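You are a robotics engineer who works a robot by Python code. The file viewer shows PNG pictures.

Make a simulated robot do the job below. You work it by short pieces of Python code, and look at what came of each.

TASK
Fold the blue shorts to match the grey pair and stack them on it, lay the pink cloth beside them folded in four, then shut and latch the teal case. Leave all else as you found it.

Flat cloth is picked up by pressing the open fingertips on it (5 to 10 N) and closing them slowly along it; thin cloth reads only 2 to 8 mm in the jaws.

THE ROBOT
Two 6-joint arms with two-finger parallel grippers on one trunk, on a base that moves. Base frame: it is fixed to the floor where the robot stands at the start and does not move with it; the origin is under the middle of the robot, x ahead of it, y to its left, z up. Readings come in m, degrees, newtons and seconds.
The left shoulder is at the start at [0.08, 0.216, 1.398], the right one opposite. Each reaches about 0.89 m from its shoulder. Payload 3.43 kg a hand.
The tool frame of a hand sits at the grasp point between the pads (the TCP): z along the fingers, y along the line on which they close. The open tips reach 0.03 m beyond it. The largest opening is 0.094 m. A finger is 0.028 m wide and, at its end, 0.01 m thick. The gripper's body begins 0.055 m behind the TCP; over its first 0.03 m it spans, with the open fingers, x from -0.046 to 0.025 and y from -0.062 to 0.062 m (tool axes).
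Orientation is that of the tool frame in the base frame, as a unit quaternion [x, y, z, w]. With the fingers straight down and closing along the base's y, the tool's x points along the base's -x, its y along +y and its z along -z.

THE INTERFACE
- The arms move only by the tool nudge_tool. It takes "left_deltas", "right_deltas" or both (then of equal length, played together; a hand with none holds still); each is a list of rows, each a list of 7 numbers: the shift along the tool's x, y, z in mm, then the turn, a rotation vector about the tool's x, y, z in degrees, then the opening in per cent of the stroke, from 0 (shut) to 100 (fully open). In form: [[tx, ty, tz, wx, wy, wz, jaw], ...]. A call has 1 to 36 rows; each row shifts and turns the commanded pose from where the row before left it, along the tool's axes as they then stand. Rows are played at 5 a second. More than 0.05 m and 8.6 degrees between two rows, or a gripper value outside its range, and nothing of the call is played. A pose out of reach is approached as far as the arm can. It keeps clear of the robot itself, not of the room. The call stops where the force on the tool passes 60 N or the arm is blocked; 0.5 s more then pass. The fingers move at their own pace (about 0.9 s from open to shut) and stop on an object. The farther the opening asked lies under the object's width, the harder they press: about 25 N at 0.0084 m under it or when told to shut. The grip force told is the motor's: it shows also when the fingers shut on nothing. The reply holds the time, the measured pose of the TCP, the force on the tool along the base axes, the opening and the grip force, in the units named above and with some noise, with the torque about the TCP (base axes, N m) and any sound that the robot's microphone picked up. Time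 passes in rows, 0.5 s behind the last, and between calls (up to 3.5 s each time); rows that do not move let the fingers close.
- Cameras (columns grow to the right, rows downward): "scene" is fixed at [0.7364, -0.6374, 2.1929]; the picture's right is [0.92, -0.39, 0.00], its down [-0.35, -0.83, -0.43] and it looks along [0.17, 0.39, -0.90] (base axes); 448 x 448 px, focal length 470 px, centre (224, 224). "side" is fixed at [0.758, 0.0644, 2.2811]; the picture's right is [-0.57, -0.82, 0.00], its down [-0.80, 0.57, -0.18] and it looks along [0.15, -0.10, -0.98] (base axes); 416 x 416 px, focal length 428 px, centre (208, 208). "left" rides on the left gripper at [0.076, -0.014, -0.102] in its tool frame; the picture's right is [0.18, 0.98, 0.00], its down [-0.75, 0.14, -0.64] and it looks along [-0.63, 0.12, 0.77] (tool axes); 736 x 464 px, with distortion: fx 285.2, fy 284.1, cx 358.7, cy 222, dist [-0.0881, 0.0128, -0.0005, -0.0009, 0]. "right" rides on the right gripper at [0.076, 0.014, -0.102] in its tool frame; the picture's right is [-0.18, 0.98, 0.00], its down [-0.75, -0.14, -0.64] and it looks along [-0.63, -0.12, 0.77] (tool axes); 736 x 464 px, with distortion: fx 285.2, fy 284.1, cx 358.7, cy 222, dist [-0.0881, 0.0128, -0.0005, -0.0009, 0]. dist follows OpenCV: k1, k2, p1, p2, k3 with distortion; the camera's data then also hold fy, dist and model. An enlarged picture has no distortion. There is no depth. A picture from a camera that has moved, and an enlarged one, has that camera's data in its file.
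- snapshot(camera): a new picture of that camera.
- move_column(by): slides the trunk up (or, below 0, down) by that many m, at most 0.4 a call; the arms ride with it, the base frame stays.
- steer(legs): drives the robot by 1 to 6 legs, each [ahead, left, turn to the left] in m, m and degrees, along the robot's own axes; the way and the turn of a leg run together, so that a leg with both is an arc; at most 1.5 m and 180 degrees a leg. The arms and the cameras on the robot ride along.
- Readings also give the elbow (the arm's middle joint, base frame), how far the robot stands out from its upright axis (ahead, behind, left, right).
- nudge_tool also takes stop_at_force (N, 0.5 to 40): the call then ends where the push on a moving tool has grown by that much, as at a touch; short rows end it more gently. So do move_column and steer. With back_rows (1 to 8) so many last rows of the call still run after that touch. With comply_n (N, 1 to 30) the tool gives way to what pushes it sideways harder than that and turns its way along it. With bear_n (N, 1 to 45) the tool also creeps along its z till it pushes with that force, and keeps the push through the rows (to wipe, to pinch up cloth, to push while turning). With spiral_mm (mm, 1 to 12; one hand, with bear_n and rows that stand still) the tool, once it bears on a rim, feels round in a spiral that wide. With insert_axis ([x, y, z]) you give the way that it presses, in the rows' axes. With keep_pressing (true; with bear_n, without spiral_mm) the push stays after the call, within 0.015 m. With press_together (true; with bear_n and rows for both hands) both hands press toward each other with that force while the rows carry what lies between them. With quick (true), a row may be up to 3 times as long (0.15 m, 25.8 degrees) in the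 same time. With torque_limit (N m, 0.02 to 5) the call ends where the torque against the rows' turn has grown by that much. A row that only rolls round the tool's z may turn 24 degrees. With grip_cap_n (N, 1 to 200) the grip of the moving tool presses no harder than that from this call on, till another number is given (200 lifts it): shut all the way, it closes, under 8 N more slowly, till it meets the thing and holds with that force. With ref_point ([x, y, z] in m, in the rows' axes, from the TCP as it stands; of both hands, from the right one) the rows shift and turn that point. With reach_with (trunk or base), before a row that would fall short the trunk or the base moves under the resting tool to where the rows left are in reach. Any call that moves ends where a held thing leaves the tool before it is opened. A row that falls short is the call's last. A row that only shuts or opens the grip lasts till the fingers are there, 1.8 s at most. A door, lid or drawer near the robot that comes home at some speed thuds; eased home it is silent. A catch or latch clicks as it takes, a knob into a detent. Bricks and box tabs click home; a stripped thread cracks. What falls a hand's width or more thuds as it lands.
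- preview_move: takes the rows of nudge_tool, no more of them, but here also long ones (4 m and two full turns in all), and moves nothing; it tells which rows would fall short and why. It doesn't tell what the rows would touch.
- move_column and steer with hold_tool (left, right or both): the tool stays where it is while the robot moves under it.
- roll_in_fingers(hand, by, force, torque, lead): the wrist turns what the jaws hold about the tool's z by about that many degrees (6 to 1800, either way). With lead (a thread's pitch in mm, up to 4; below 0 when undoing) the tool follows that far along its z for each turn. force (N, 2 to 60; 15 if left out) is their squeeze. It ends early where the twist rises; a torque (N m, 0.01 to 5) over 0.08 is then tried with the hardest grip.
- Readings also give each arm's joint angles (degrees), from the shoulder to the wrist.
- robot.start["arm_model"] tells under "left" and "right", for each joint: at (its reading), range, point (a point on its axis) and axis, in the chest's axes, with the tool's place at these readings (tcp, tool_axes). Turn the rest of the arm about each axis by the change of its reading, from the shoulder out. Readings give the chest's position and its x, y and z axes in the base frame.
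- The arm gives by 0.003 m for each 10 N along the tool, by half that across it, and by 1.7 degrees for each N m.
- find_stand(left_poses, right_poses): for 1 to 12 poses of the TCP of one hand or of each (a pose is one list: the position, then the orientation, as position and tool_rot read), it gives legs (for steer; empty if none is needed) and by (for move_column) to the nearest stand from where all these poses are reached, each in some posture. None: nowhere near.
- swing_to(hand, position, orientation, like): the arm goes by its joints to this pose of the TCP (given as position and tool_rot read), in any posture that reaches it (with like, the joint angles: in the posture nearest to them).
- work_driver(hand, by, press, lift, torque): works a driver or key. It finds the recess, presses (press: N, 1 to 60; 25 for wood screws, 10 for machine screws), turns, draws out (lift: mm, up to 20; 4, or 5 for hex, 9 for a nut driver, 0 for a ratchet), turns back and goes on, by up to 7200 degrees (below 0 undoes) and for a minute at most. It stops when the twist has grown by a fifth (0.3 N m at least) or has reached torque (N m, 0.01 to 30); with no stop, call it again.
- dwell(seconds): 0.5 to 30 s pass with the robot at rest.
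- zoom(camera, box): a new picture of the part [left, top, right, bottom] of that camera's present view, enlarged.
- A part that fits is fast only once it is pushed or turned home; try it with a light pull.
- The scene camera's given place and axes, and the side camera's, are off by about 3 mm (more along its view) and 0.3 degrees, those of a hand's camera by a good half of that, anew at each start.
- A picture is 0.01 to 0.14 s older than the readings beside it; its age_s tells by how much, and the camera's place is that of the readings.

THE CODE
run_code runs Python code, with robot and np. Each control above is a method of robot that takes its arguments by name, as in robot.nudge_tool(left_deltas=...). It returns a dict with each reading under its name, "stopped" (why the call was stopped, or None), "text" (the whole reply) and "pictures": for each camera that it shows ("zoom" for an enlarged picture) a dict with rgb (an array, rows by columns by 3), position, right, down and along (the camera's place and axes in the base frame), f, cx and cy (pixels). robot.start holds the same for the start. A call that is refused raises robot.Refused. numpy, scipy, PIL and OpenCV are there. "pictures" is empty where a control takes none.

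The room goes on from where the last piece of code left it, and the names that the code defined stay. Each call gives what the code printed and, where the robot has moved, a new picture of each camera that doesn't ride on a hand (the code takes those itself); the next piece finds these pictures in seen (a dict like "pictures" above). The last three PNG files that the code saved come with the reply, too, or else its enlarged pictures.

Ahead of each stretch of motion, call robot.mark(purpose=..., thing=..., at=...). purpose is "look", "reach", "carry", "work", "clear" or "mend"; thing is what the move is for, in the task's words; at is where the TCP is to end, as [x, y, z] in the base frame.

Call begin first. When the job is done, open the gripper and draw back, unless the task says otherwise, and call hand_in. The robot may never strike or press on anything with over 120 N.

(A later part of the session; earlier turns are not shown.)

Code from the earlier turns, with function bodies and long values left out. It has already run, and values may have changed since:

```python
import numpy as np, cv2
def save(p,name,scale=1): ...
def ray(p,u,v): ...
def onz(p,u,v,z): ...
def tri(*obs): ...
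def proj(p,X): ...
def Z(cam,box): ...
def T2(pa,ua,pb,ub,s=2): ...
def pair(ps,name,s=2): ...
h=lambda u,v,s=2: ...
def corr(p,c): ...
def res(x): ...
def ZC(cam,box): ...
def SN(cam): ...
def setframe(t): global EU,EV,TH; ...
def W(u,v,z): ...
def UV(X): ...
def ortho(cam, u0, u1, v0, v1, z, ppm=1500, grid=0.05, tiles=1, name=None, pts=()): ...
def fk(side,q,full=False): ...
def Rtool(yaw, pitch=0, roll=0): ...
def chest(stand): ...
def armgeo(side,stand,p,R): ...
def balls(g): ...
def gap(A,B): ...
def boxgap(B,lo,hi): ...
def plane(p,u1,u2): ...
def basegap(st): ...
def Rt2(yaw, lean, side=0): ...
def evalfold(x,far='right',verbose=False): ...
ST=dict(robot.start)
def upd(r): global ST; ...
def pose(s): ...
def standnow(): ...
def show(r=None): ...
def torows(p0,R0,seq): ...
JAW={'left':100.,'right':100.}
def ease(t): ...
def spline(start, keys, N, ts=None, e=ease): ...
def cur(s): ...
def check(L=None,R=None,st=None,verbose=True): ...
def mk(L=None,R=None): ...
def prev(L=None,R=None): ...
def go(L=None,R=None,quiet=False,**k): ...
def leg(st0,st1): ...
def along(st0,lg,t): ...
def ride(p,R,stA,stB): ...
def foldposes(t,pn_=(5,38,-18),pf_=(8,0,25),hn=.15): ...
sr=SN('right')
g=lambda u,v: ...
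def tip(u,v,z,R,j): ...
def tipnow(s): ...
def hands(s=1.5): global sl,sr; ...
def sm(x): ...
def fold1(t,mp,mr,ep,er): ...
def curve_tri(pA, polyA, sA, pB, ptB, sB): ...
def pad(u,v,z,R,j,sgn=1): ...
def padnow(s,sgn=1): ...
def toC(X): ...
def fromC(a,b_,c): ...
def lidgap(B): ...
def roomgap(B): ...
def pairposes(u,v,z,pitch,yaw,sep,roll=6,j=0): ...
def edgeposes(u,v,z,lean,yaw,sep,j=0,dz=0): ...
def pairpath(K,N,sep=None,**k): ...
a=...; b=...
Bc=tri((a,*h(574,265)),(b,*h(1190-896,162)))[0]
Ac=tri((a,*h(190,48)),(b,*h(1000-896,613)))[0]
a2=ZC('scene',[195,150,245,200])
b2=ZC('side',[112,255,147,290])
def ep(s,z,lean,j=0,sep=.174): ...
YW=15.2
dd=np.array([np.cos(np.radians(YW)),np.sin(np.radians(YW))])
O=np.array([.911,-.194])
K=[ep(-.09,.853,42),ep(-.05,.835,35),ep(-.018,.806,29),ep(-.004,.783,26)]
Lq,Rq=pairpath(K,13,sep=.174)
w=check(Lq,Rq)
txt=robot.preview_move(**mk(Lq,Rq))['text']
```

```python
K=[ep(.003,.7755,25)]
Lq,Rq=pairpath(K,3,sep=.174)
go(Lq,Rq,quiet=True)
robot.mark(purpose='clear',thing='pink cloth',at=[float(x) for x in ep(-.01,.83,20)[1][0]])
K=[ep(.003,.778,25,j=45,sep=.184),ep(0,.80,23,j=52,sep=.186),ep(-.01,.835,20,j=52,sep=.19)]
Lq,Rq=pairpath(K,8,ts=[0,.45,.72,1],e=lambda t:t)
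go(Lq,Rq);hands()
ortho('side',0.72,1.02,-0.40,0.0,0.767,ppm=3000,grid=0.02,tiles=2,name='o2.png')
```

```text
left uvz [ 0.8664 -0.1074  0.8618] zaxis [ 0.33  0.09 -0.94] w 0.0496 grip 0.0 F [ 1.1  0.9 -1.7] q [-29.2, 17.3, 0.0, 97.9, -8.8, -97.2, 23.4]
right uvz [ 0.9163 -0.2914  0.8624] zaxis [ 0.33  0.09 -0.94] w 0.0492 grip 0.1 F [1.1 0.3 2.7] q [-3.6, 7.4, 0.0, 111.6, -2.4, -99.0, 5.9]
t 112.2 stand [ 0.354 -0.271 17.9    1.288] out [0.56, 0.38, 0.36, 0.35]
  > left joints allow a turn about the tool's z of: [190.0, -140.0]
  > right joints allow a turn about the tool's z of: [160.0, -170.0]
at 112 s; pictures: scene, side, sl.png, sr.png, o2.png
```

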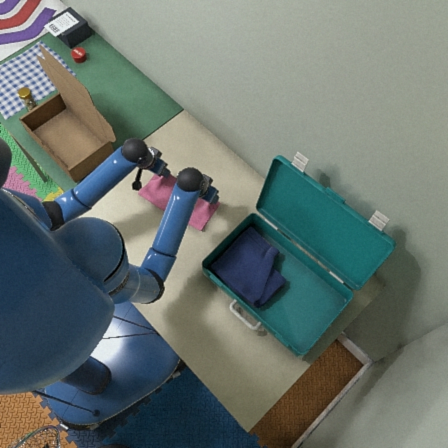

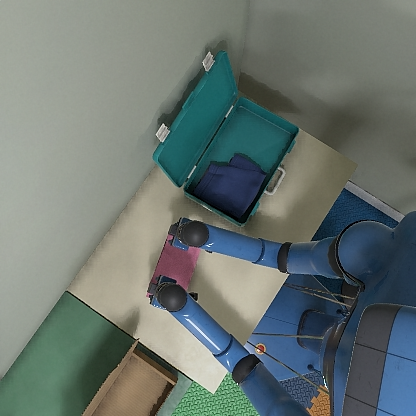

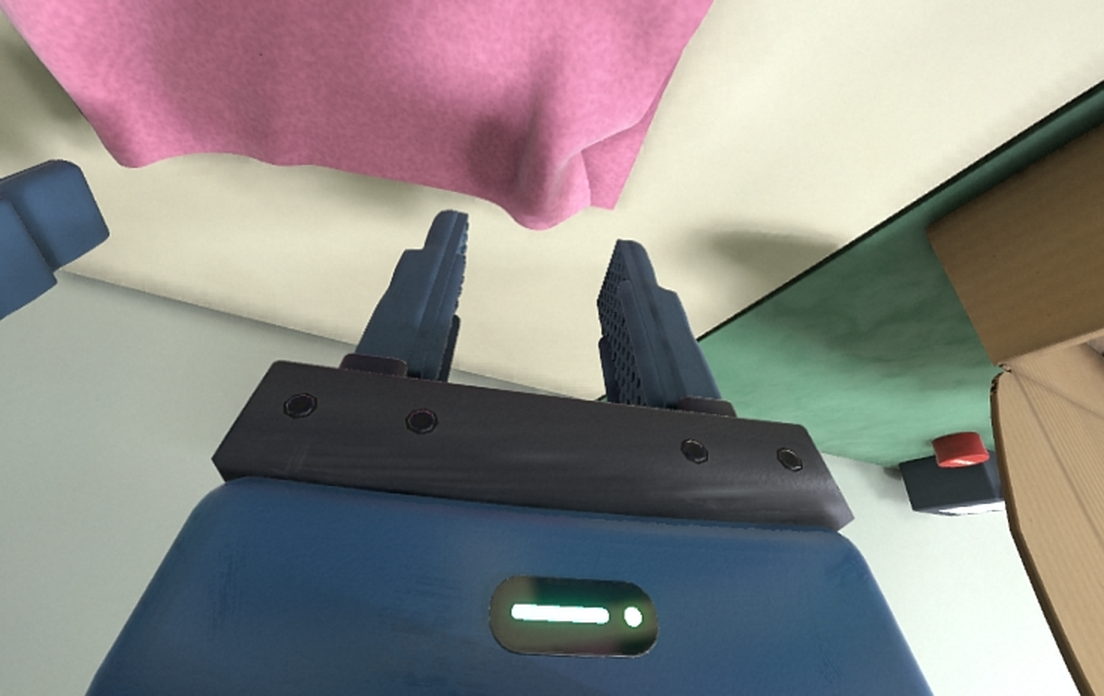

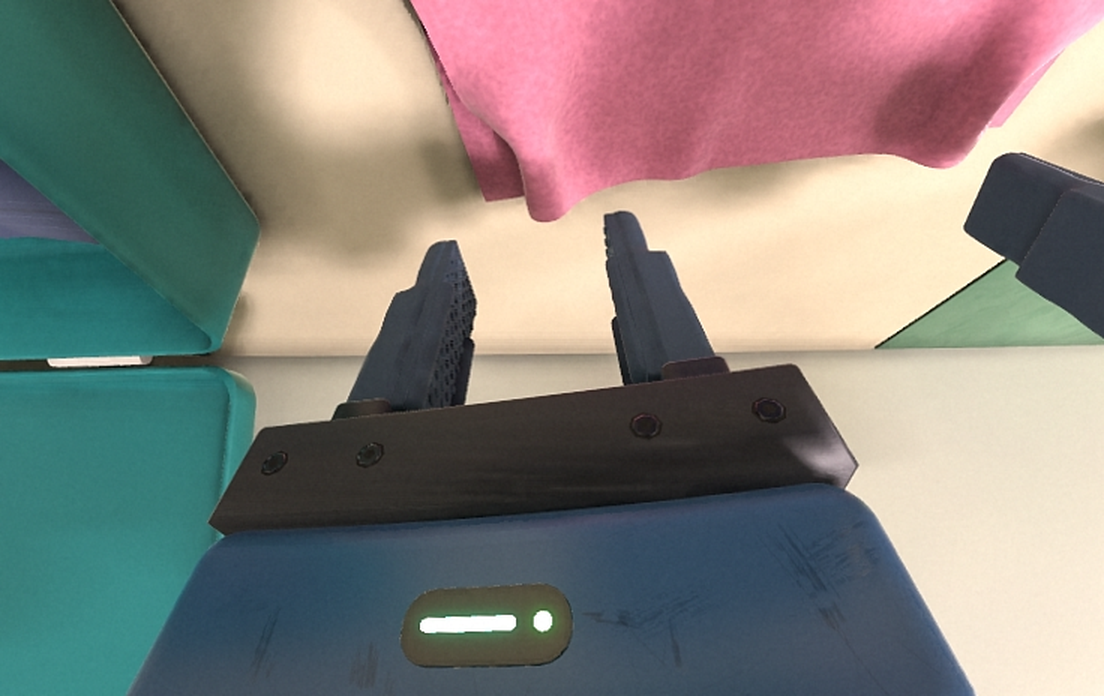

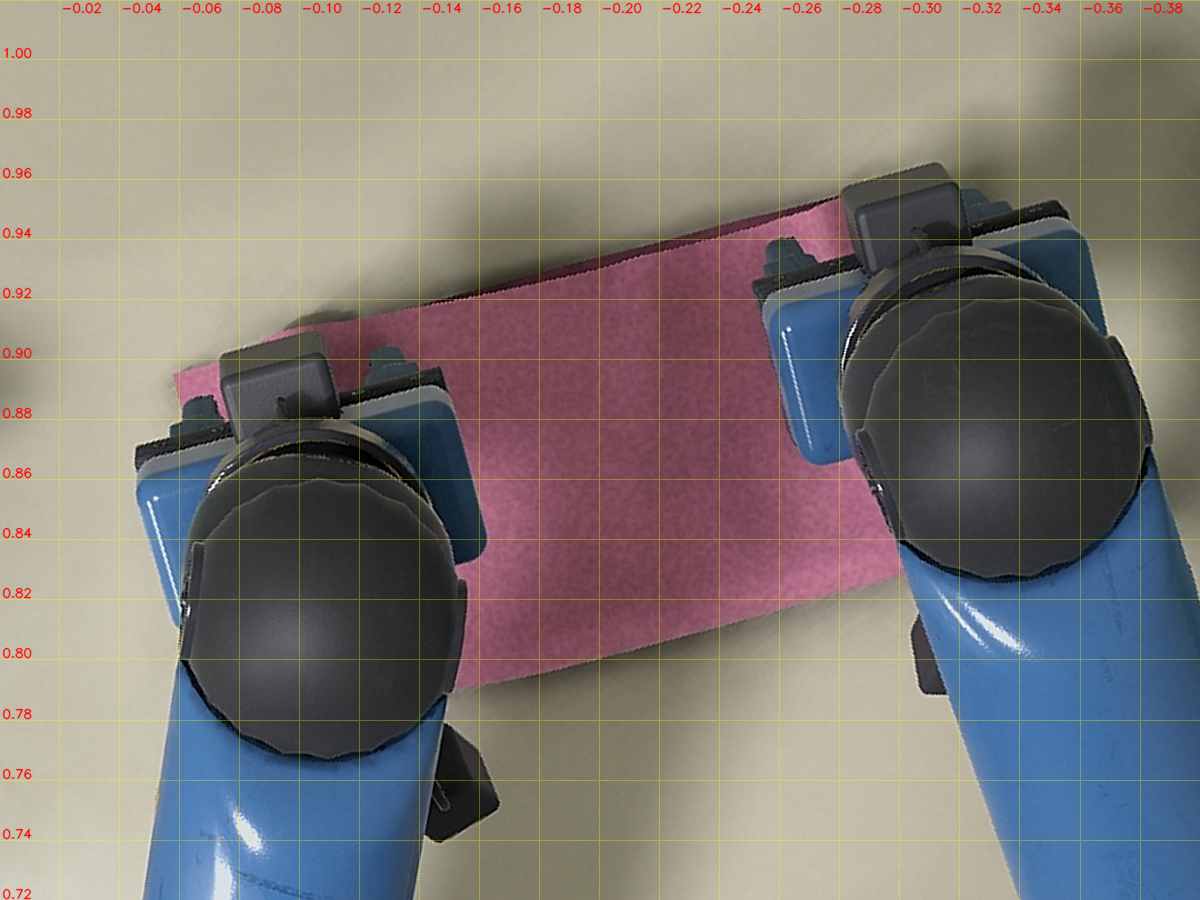

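```python
RP=Rt2(15.2,4)
Lq=spline(cur('left'),[tip(.80,-.05,.875,Rt2(15,20),55),tip(.72,-.01,.90,Rt2(15,20),60)],9)
Rq=spline(cur('right'),[tip(.866,-.215,.825,Rt2(15.2,7),64)],9,e=lambda t:ease(np.clip((t-.2)/.8,0,1)))
w=check(Lq,Rq);txt=robot.preview_move(**mk(Lq,Rq))['text'];print(txt)
if txt.startswith('every') and w['arms'][0]>.02:
    robot.mark(purpose='reach',thing='pink cloth',at=[float(x) for x in tip(.861,-.203,.766,RP,0)[0]])
    go(Lq,Rq);hands()
    ortho('side',0.72,1.02,-0.40,0.0,0.767,ppm=3000,grid=0.02,tiles=2,name='o2.png')
```

```text
{'arms': (0.058, 0), 'box': (0.055, 4), 'wall': (0.193, 0), 'fan': (0.25, 1), 'lid': (0.107, 0), 'reachL': (0.188, 0), 'reachR': (0.209, 8), 'wpL': (6.711, 8), 'wpR': (10.289, 8), 'yawL': (78.583, 0), 'yawR': (91.144, 8)}
every row is in reach
left uvz [ 0.7106 -0.0128  0.9289] zaxis [ 0.33  0.09 -0.94] w 0.0568 grip 0.0 F [ 2.1  0.3 -0.1] q [-16.1, -1.0, 0.0, 135.7, -4.7, -115.1, 10.3]
right uvz [ 0.8627 -0.2152  0.8557] zaxis [ 0.11  0.03 -0.99] w 0.0612 grip 0.1 F [-0.1  1.7  0.5] q [-15.4, 12.8, 0.0, 105.3, -2.1, -111.8, 17.7]
t 114.7 stand [ 0.354 -0.271 17.9    1.288] out [0.54, 0.38, 0.36, 0.35]
  > left joints allow a turn about the tool's z of: [180.0, -160.0]
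  > right joints allow a turn about the tool's z of: [150.0, -190.0]
at 115 s; pictures: scene, side, sl.png, sr.png, o2.png
```

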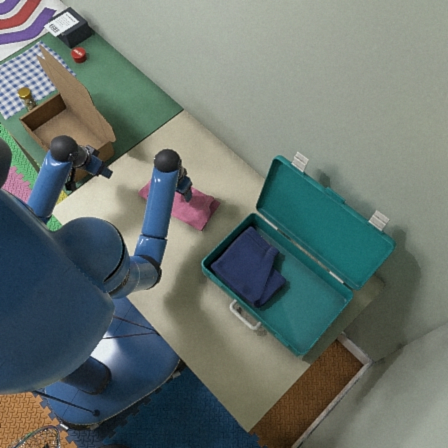

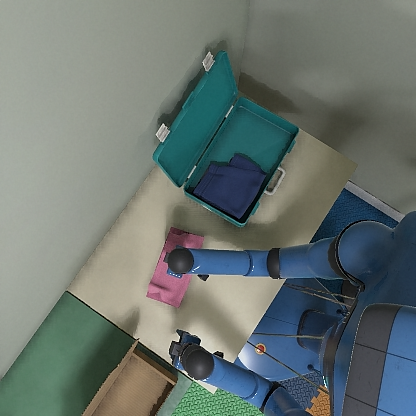

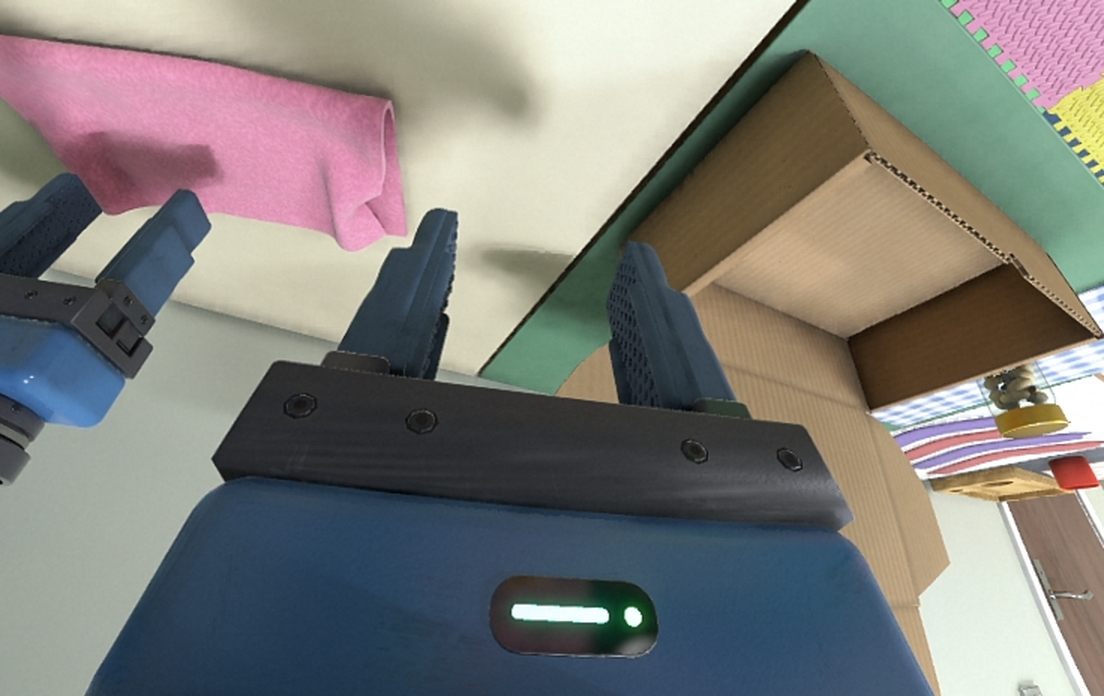

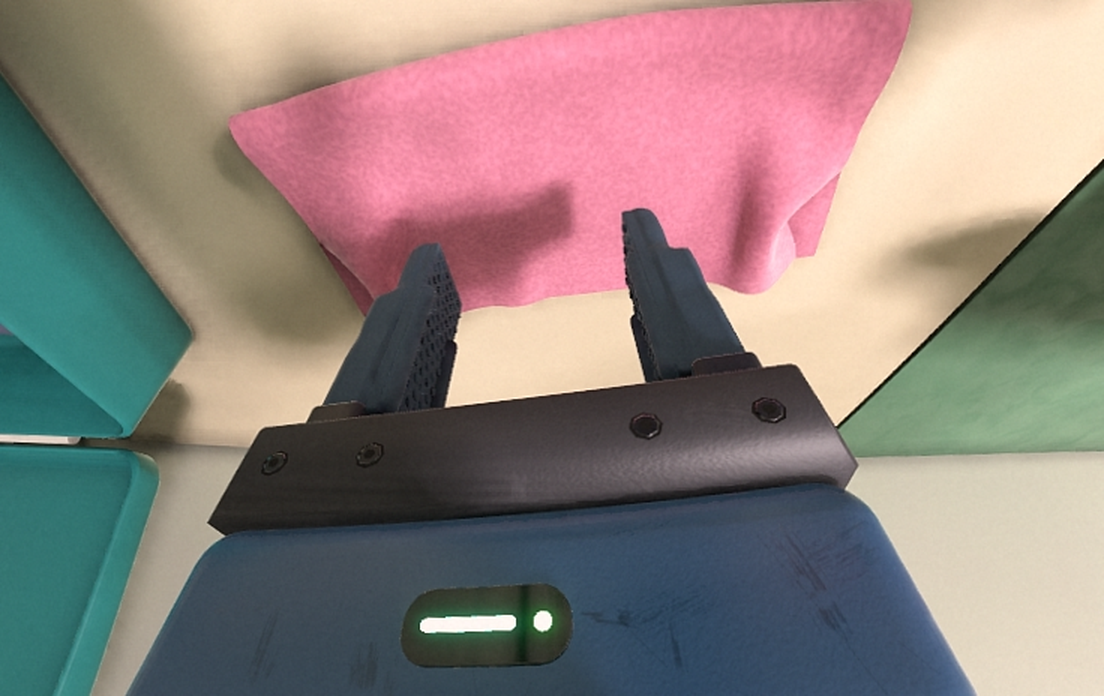

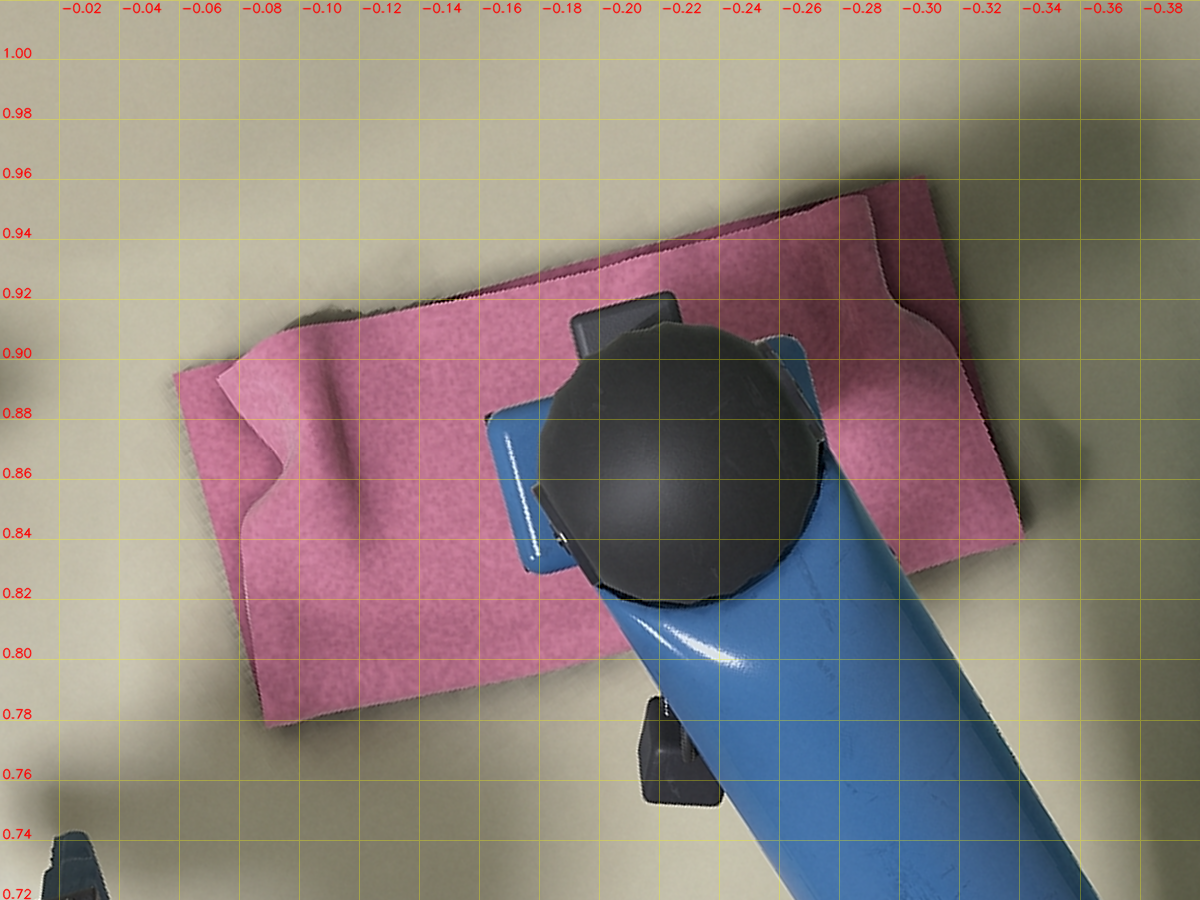

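```python
RP=Rt2(14.5,3)
Rq=spline(cur('right'),[tip(.8635,-.2005,.768,RP,64)],5)
check(None,Rq);go(None,Rq,quiet=True);print(ST['right_contact_force'],tipnow('right'))
r=upd(robot.nudge_tool(right_deltas=[[0,0,0,0,0,0,64]]*6,bear_n=10,keep_pressing=True));print(ST['right_contact_force'],tipnow('right'))
if ST['right_contact_force'][2]>7.5:
    js=[58,52,46,40,34,28,22,15,8,0,0]
    r=upd(robot.nudge_tool(right_deltas=[[0,0,0,0,0,0,j] for j in js],bear_n=10));JAW['right']=0
show(r);hands()
ortho('side',0.72,1.02,-0.40,0.0,0.767,ppm=3000,grid=0.02,tiles=2,name='o2.png')
```

```text
{'arms': (0.129, 4), 'box': (0.095, 0), 'wall': (0.226, 4), 'fan': (0.257, 0), 'lid': (0.19, 0), 'reachL': (0.355, 4), 'reachR': (0.161, 4), 'wpL': (6.502, 4), 'wpR': (10.661, 0), 'yawL': (91.211, 0), 'yawR': (90.035, 4)}
[-0.5, -0.3, 3.8] [ 0.8637 -0.2009  0.7684]
[-0.5, -1.1, 9.4] [ 0.8638 -0.2009  0.7663]
left uvz [ 0.7101 -0.013   0.929 ] zaxis [ 0.33  0.09 -0.94] w 0.0568 grip 0.0 F [ 1.9  0.2 -0.1] q [-16.1, -1.0, 0.0, 135.6, -4.7, -115.1, 10.4]
right uvz [ 0.8622 -0.2002  0.7971] zaxis [ 0.05  0.02 -1.  ] w 0.0096 grip 25.5 F [ 0.6  1.5 10.4] q [-16.6, 13.3, 0.0, 93.8, -1.0, -104.0, 20.0]
t 122.5 stand [ 0.354 -0.271 17.9    1.288] out [0.55, 0.38, 0.36, 0.35]
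  > left_mean force: [1.76, 0.92, -0.12]
  > right_mean force: [-0.51, 0.74, 10.2]
  > right joints allow a turn about the tool's z of: [150.0, -190.0]
at 123 s; pictures: scene, side, sl.png, sr.png, o2.png
```

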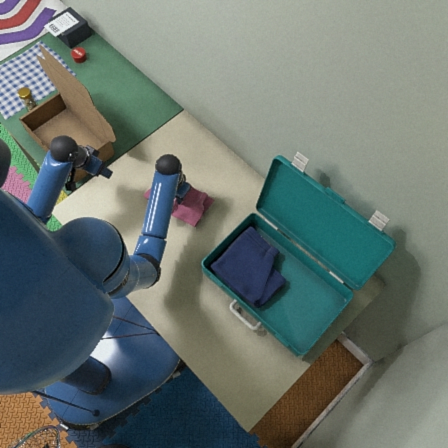

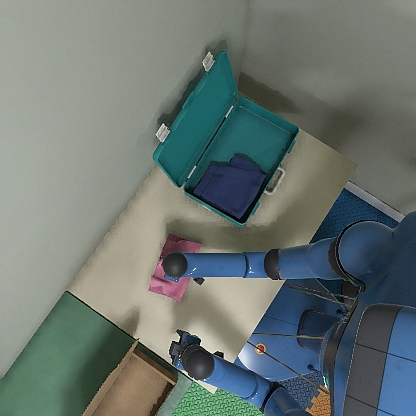

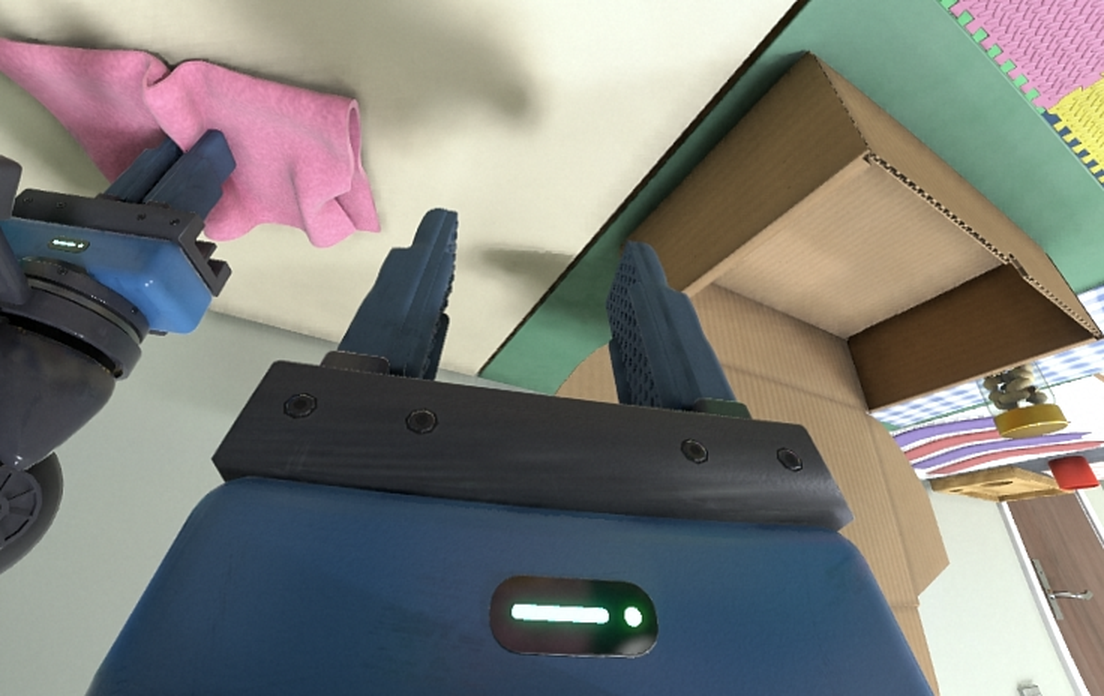

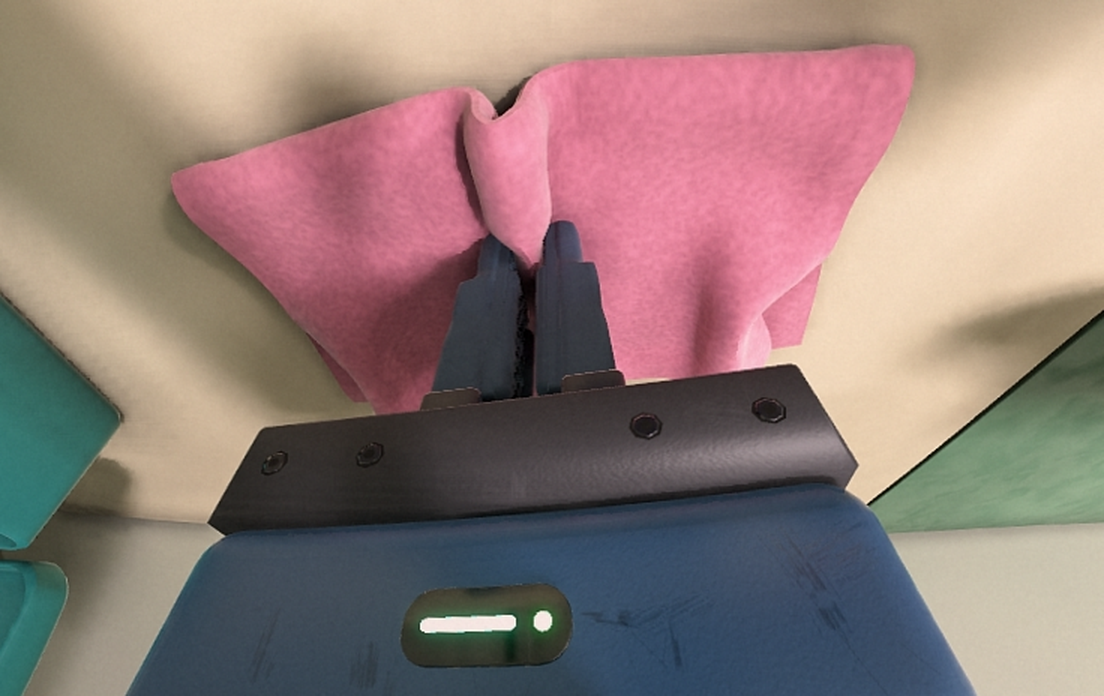

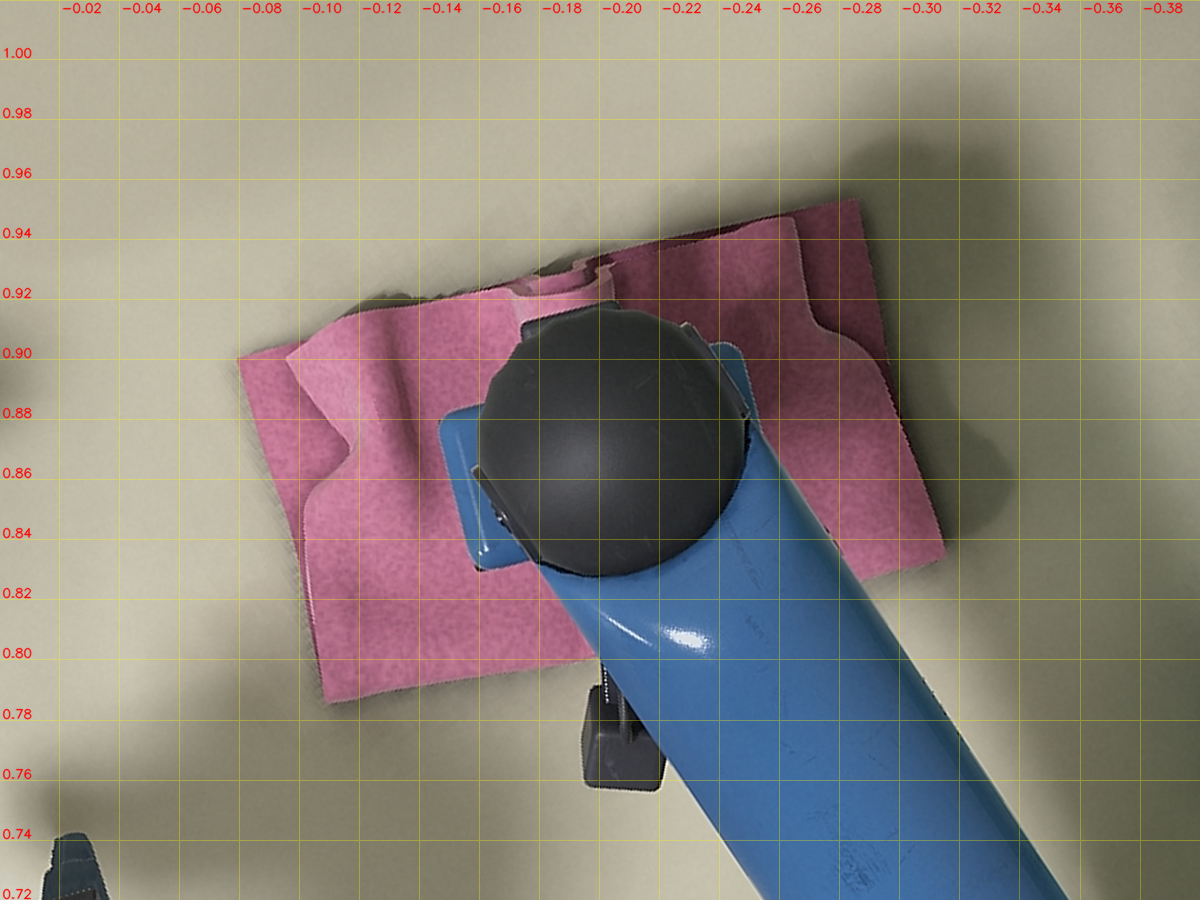

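```python
robot.mark(purpose='carry',thing='pink cloth',at=[float(x) for x in W(.86,-.755,.81)])
r=upd(robot.move_column(by=.16));show(r);print(tipnow('right'));hands()
a=ZC('scene',[130,130,250,250]);b=ZC('side',[120,215,220,315]);pair([a,b],'p1.png')
```

```text
left uvz [ 0.7109 -0.0133  1.0881] zaxis [ 0.33  0.09 -0.94] w 0.0568 grip 0.0 F [ 2.3  0.2 -2.1] q [-16.2, -1.0, 0.0, 135.5, -4.8, -115.0, 10.4]
right uvz [ 0.8624 -0.2009  0.9525] zaxis [ 0.05  0.01 -1.  ] w 0.0092 grip 24.4 F [1.2 1.8 0.5] q [-16.5, 13.1, 0.0, 93.2, -1.1, -103.5, 20.0]
t 125.0 stand [ 0.354 -0.271 17.9    1.448] out [0.55, 0.38, 0.36, 0.35]
[ 0.8639 -0.2005  0.9225]
at 126 s; pictures: scene, side, sl.png, sr.png, p1.png
```

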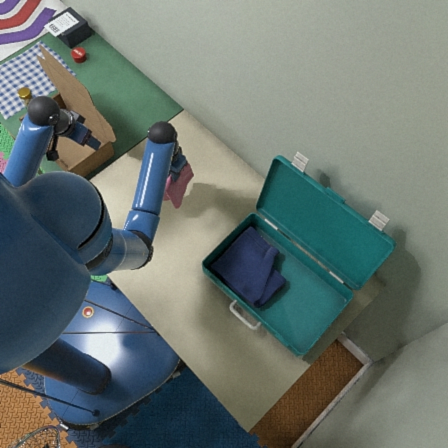

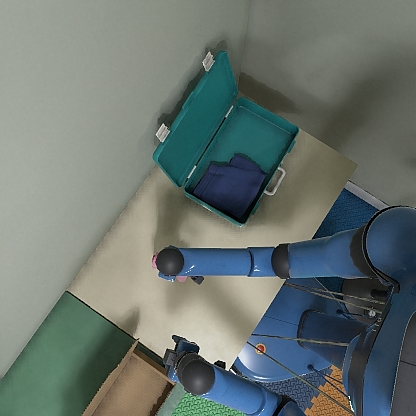

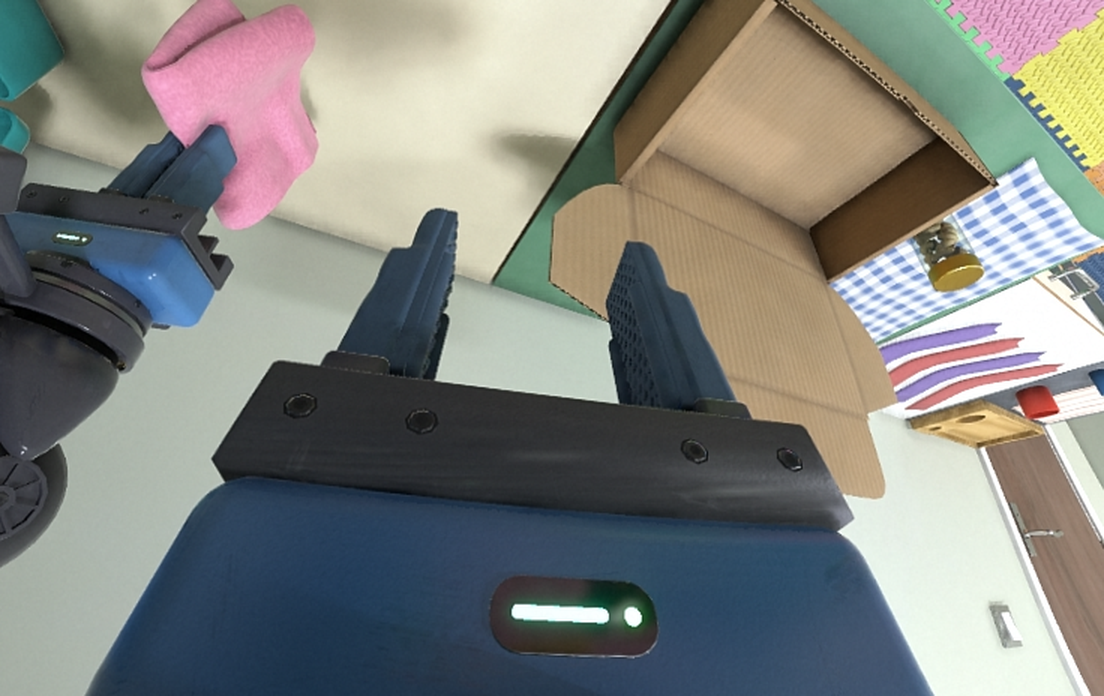

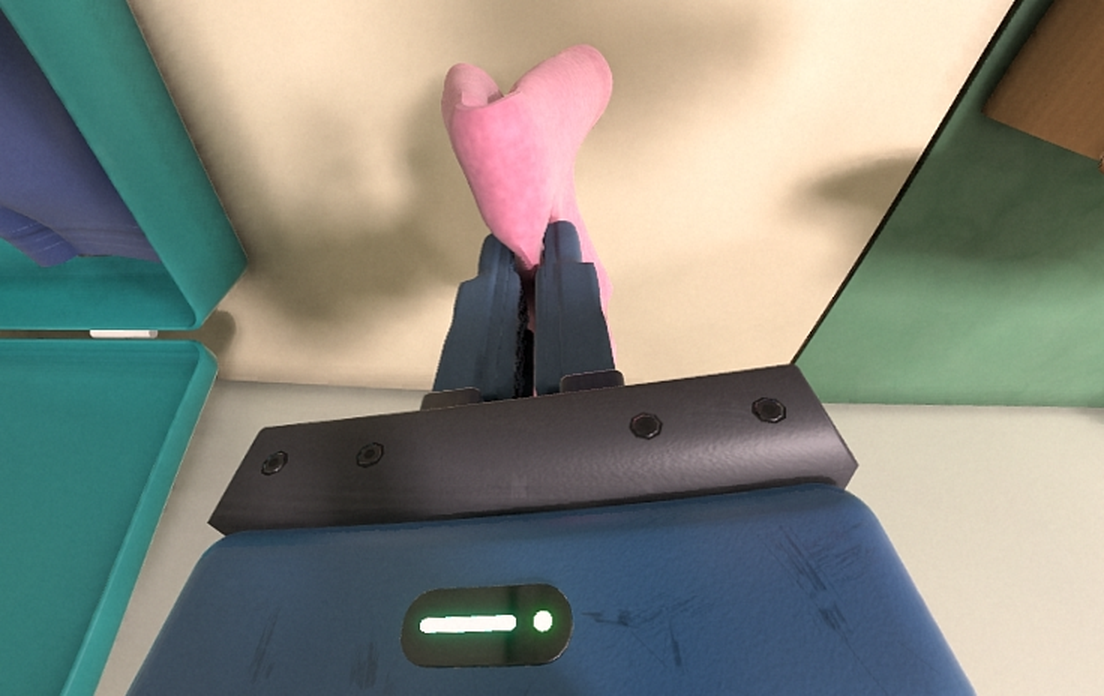

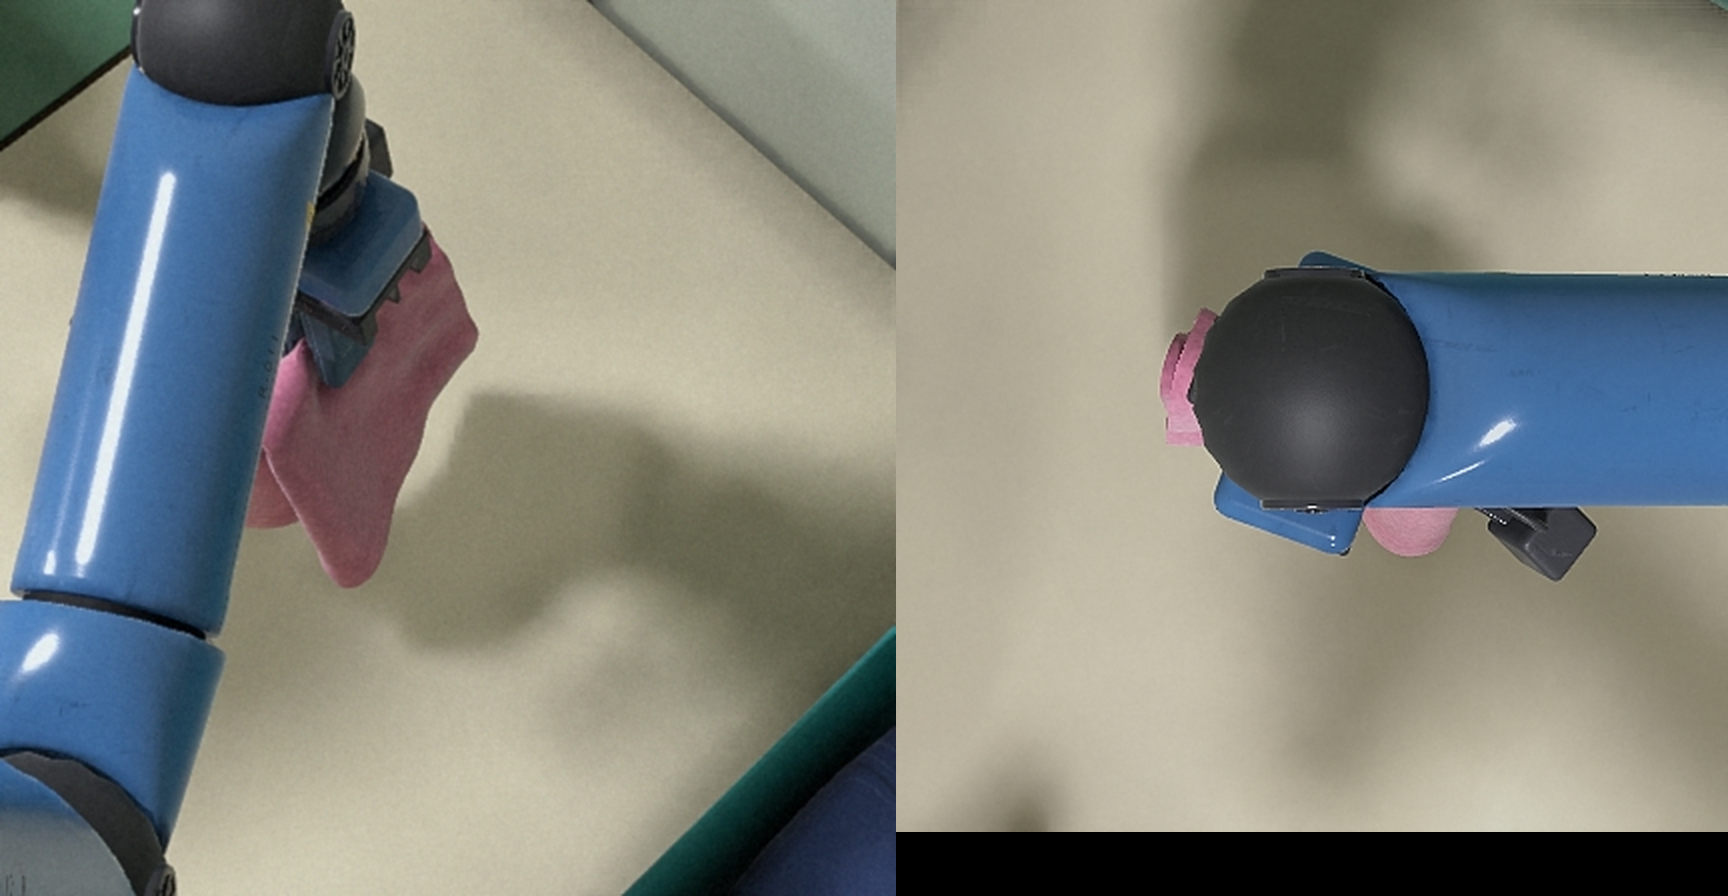

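```python
Rq=spline(cur('right'),[tip(.88,-.215,.98,Rt2(-15,6),0)],6)
check(None,Rq)
S2=(.345,-.305,-11,standnow()[3]);lg=leg(standnow(),S2)
for t in np.linspace(0,1,5):
    s_=along(standnow(),lg,t);pl=ride(*pose('left'),standnow(),s_);pr=ride(*Rq[-1][:2],standnow(),s_)
    w=check([pl],[pr],s_,False);print(round(basegap(s_),3),UV(pl[0]),UV(pr[0]),w['lid'],w['box'],w['fan'])
print(robot.preview_move(**mk(None,Rq))['text'])
```

```text
{'arms': (0.111, 5), 'box': (0.102, 0), 'wall': (0.215, 5), 'fan': (0.309, 0), 'lid': (0.213, 1), 'reachL': (0.354, 0), 'reachR': (0.161, 0), 'wpL': (6.694, 5), 'wpR': (9.785, 5), 'yawL': (91.115, 5), 'yawR': (90.156, 0)}
0.038 [ 0.7109 -0.0133  1.0881] [ 0.877  -0.2142  1.0098] (0.216, 0) (0.102, 0) (0.316, 0)
0.03 [ 0.7398 -0.0692  1.0881] [ 0.8793 -0.2894  1.0098] (0.172, 0) (0.126, 0) (0.287, 0)
0.031 [ 0.7615 -0.1283  1.0881] [ 0.8721 -0.3643  1.0098] (0.146, 0) (0.167, 0) (0.257, 0)
0.042 [ 0.7755 -0.1896  1.0881] [ 0.8556 -0.4377  1.0098] (0.136, 0) (0.21, 0) (0.225, 0)
0.06 [ 0.7817 -0.2523  1.0881] [ 0.83   -0.5084  1.0098] (0.16, 0) (0.263, 0) (0.191, 0)
every row is in reach
at 126 s; pictures: scene, side
```

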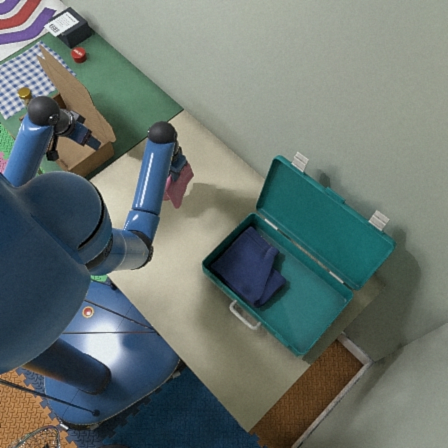

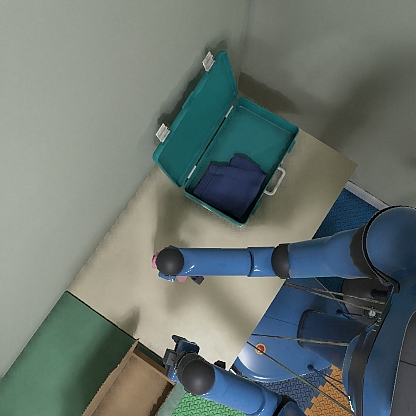

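```python
go(None,Rq,quiet=True)
r=upd(robot.steer(legs=[lg]));show(r)
Rq=spline(cur('right'),[tip(.89,-.66,.975,Rtool(-70,8,0),0),tip(.945,-.742,.935,Rtool(-86.7,10,0),0)],12)
w=check(None,Rq);txt=robot.preview_move(**mk(None,Rq))['text'];print(txt)
if txt.startswith('every'):
    go(None,Rq);hands();print(tipnow('right'))
    a=ZC('scene',[245,220,365,340]);b=ZC('side',[195,80,305,190]);pair([a,b],'p1.png')
```

```text
left uvz [ 0.7826 -0.2539  1.0881] zaxis [ 0.33 -0.08 -0.94] w 0.0568 grip 0.1 F [ 0.6 -1.1 -1.7] q [-16.1, -1.0, 0.0, 135.6, -4.7, -115.0, 10.4]
right uvz [ 0.8301 -0.5108  1.011 ] zaxis [ 0.08 -0.07 -0.99] w 0.0088 grip 24.5 F [ 1.7 -0.1  1. ] q [-15.5, 15.6, 0.0, 100.5, -4.7, -112.1, 47.0]
t 130.2 stand [  0.345  -0.306 -10.9     1.448] out [0.56, 0.36, 0.35, 0.35]
{'arms': (0.119, 0), 'box': (0.264, 11), 'wall': (0.141, 11), 'fan': (0.191, 0), 'lid': (0.062, 11), 'reachL': (0.353, 11), 'reachR': (0.051, 11), 'wpL': (6.755, 0), 'wpR': (9.923, 0), 'yawL': (90.969, 0), 'yawR': (92.651, 0)}
every row is in reach
left uvz [ 0.782  -0.255   1.0884] zaxis [ 0.33 -0.08 -0.94] w 0.0568 grip 0.1 F [ 1.1 -0.4 -2.2] q [-16.1, -1.0, 0.0, 135.6, -4.7, -115.0, 10.4]
right uvz [ 0.9389 -0.7436  0.964 ] zaxis [ 0.17  0.   -0.98] w 0.0088 grip 23.8 F [-0.3 -0.2  3.6] q [11.2, 36.2, 0.0, 58.4, 3.9, -85.5, 64.7]
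t 133.8 stand [  0.345  -0.306 -10.9     1.448] out [0.71, 0.36, 0.35, 0.37]
  > right joints allow a turn about the tool's z of: [100.0, -230.0]
[ 0.9441 -0.7435  0.9345]
at 134 s; pictures: scene, side, sl.png, sr.png, p1.png
```

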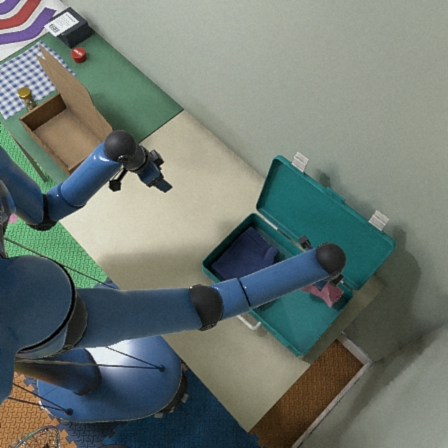

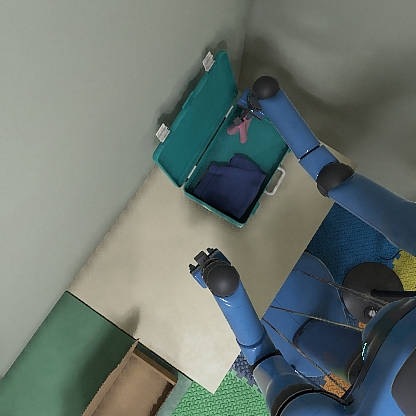

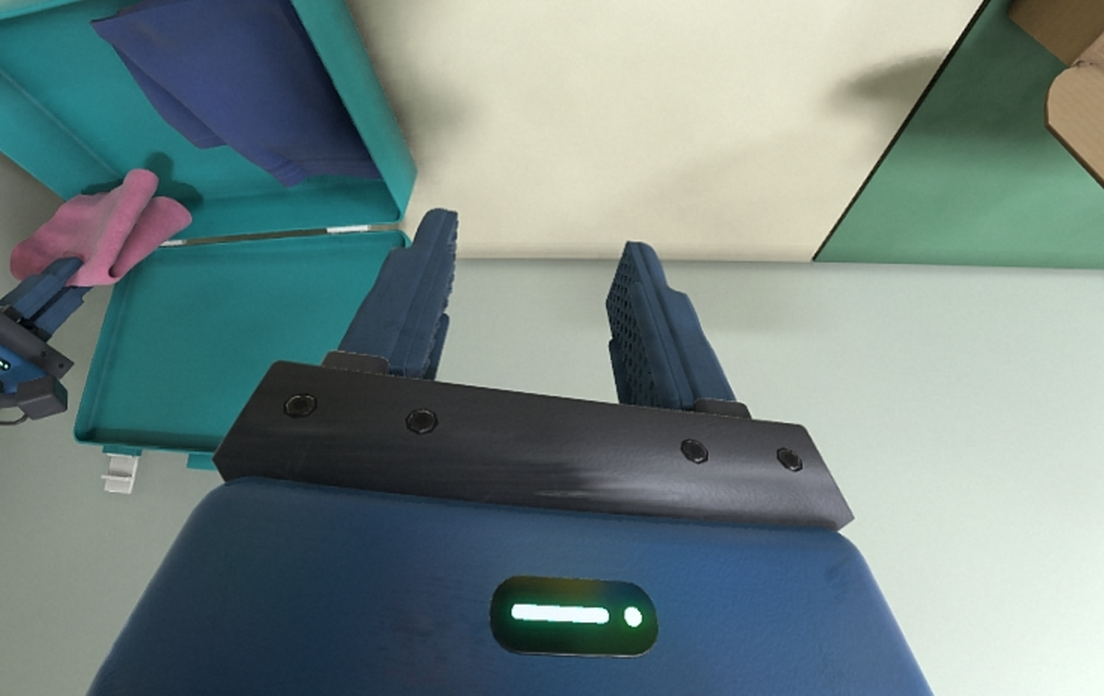

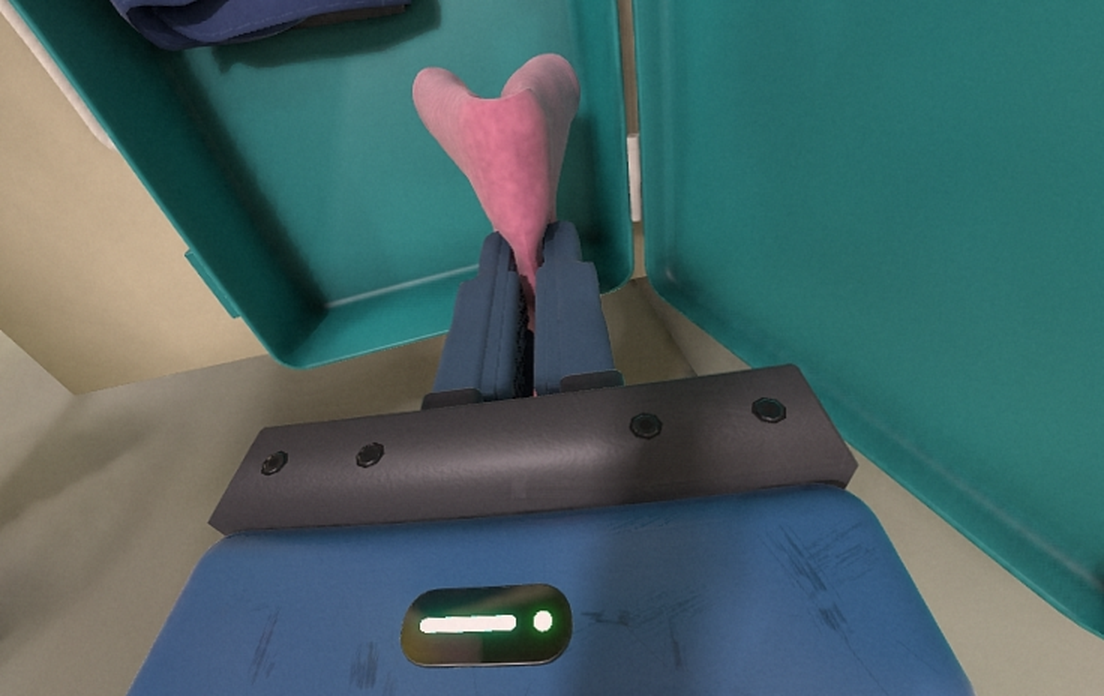

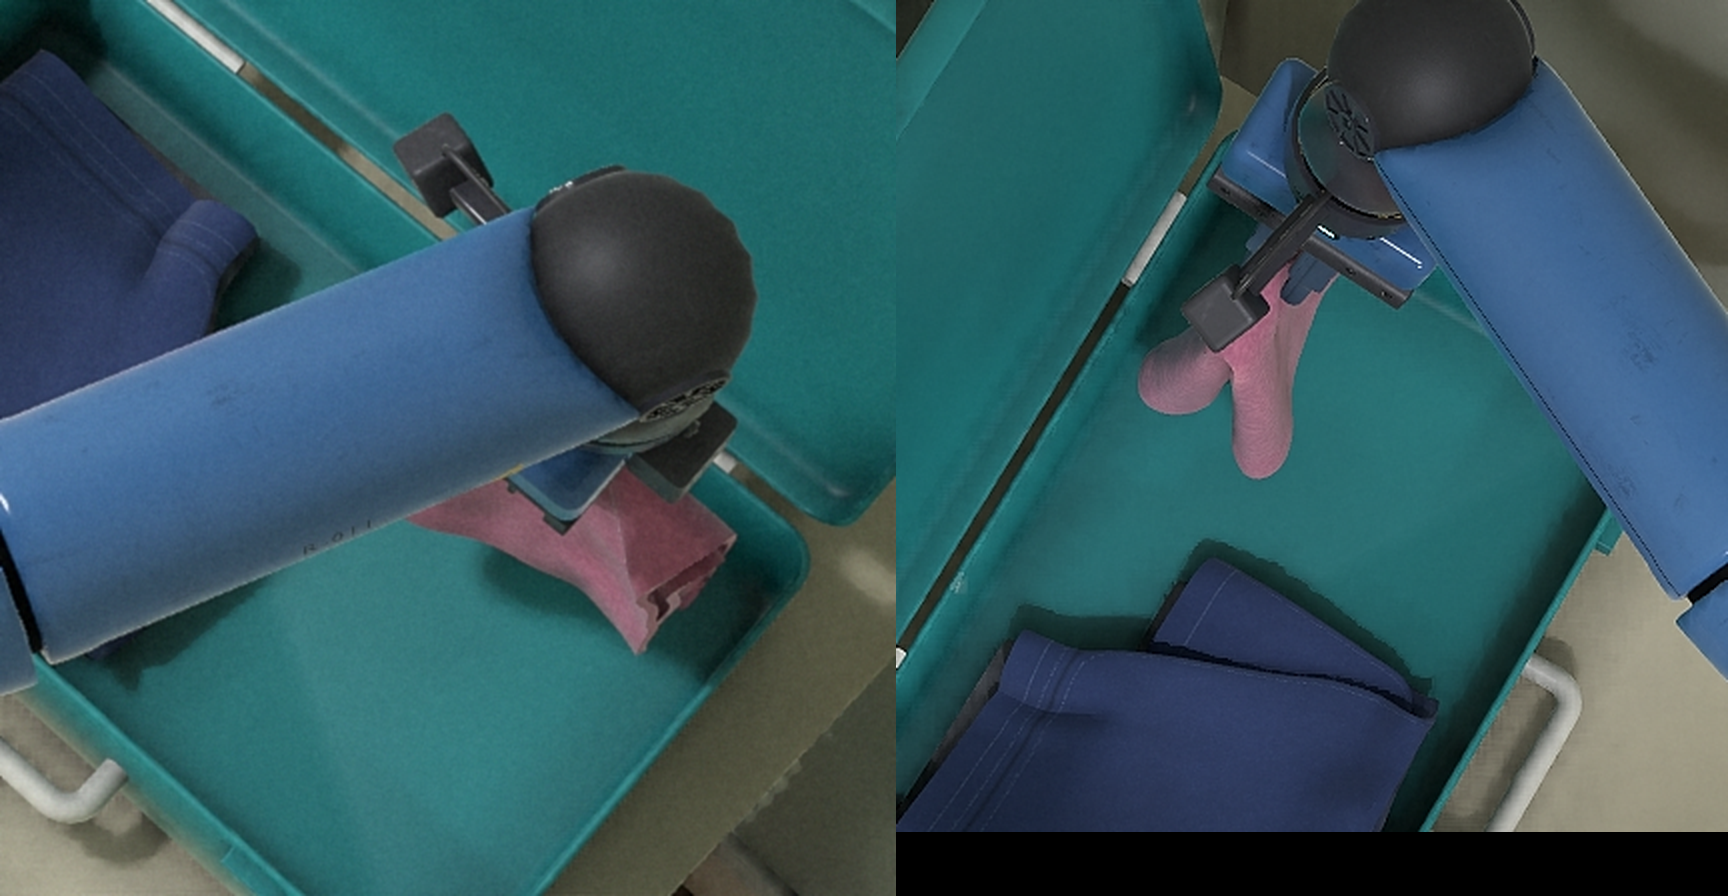

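```python
for n,q1,q2 in[('near tube',(428,70),(1256-896,476)),('far tube',(555,56),(1160-896,408))]:
    X,e=tri((sr,*g(*q1)),(b,*h(*q2)));print(n,UV(X),e, UV(onz(sr,*g(*q1),.83)))
print('open side near',UV(onz(a,*h(640,655),.83)),UV(onz(a,*h(735,535),.91)))
print('floor corner',UV(onz(sr,*g(328,302),.767)),'rim corner',UV(onz(sr,*g(290,365),.836)))
```

```text
near tube [ 0.9139 -0.6905  0.8261] [2.5, 2.5] [ 0.9161 -0.6886  0.83  ]
far tube [ 0.9695 -0.6894  0.8464] [5.0, 5.0] [ 0.9778 -0.6919  0.83  ]
open side near [ 0.9327 -0.8106  0.83  ] [ 0.9659 -0.8079  0.91  ]
floor corner [ 0.7909 -0.8376  0.767 ] rim corner [ 0.7783 -0.8396  0.836 ]
at 134 s; pictures: none, as the robot has not moved
```

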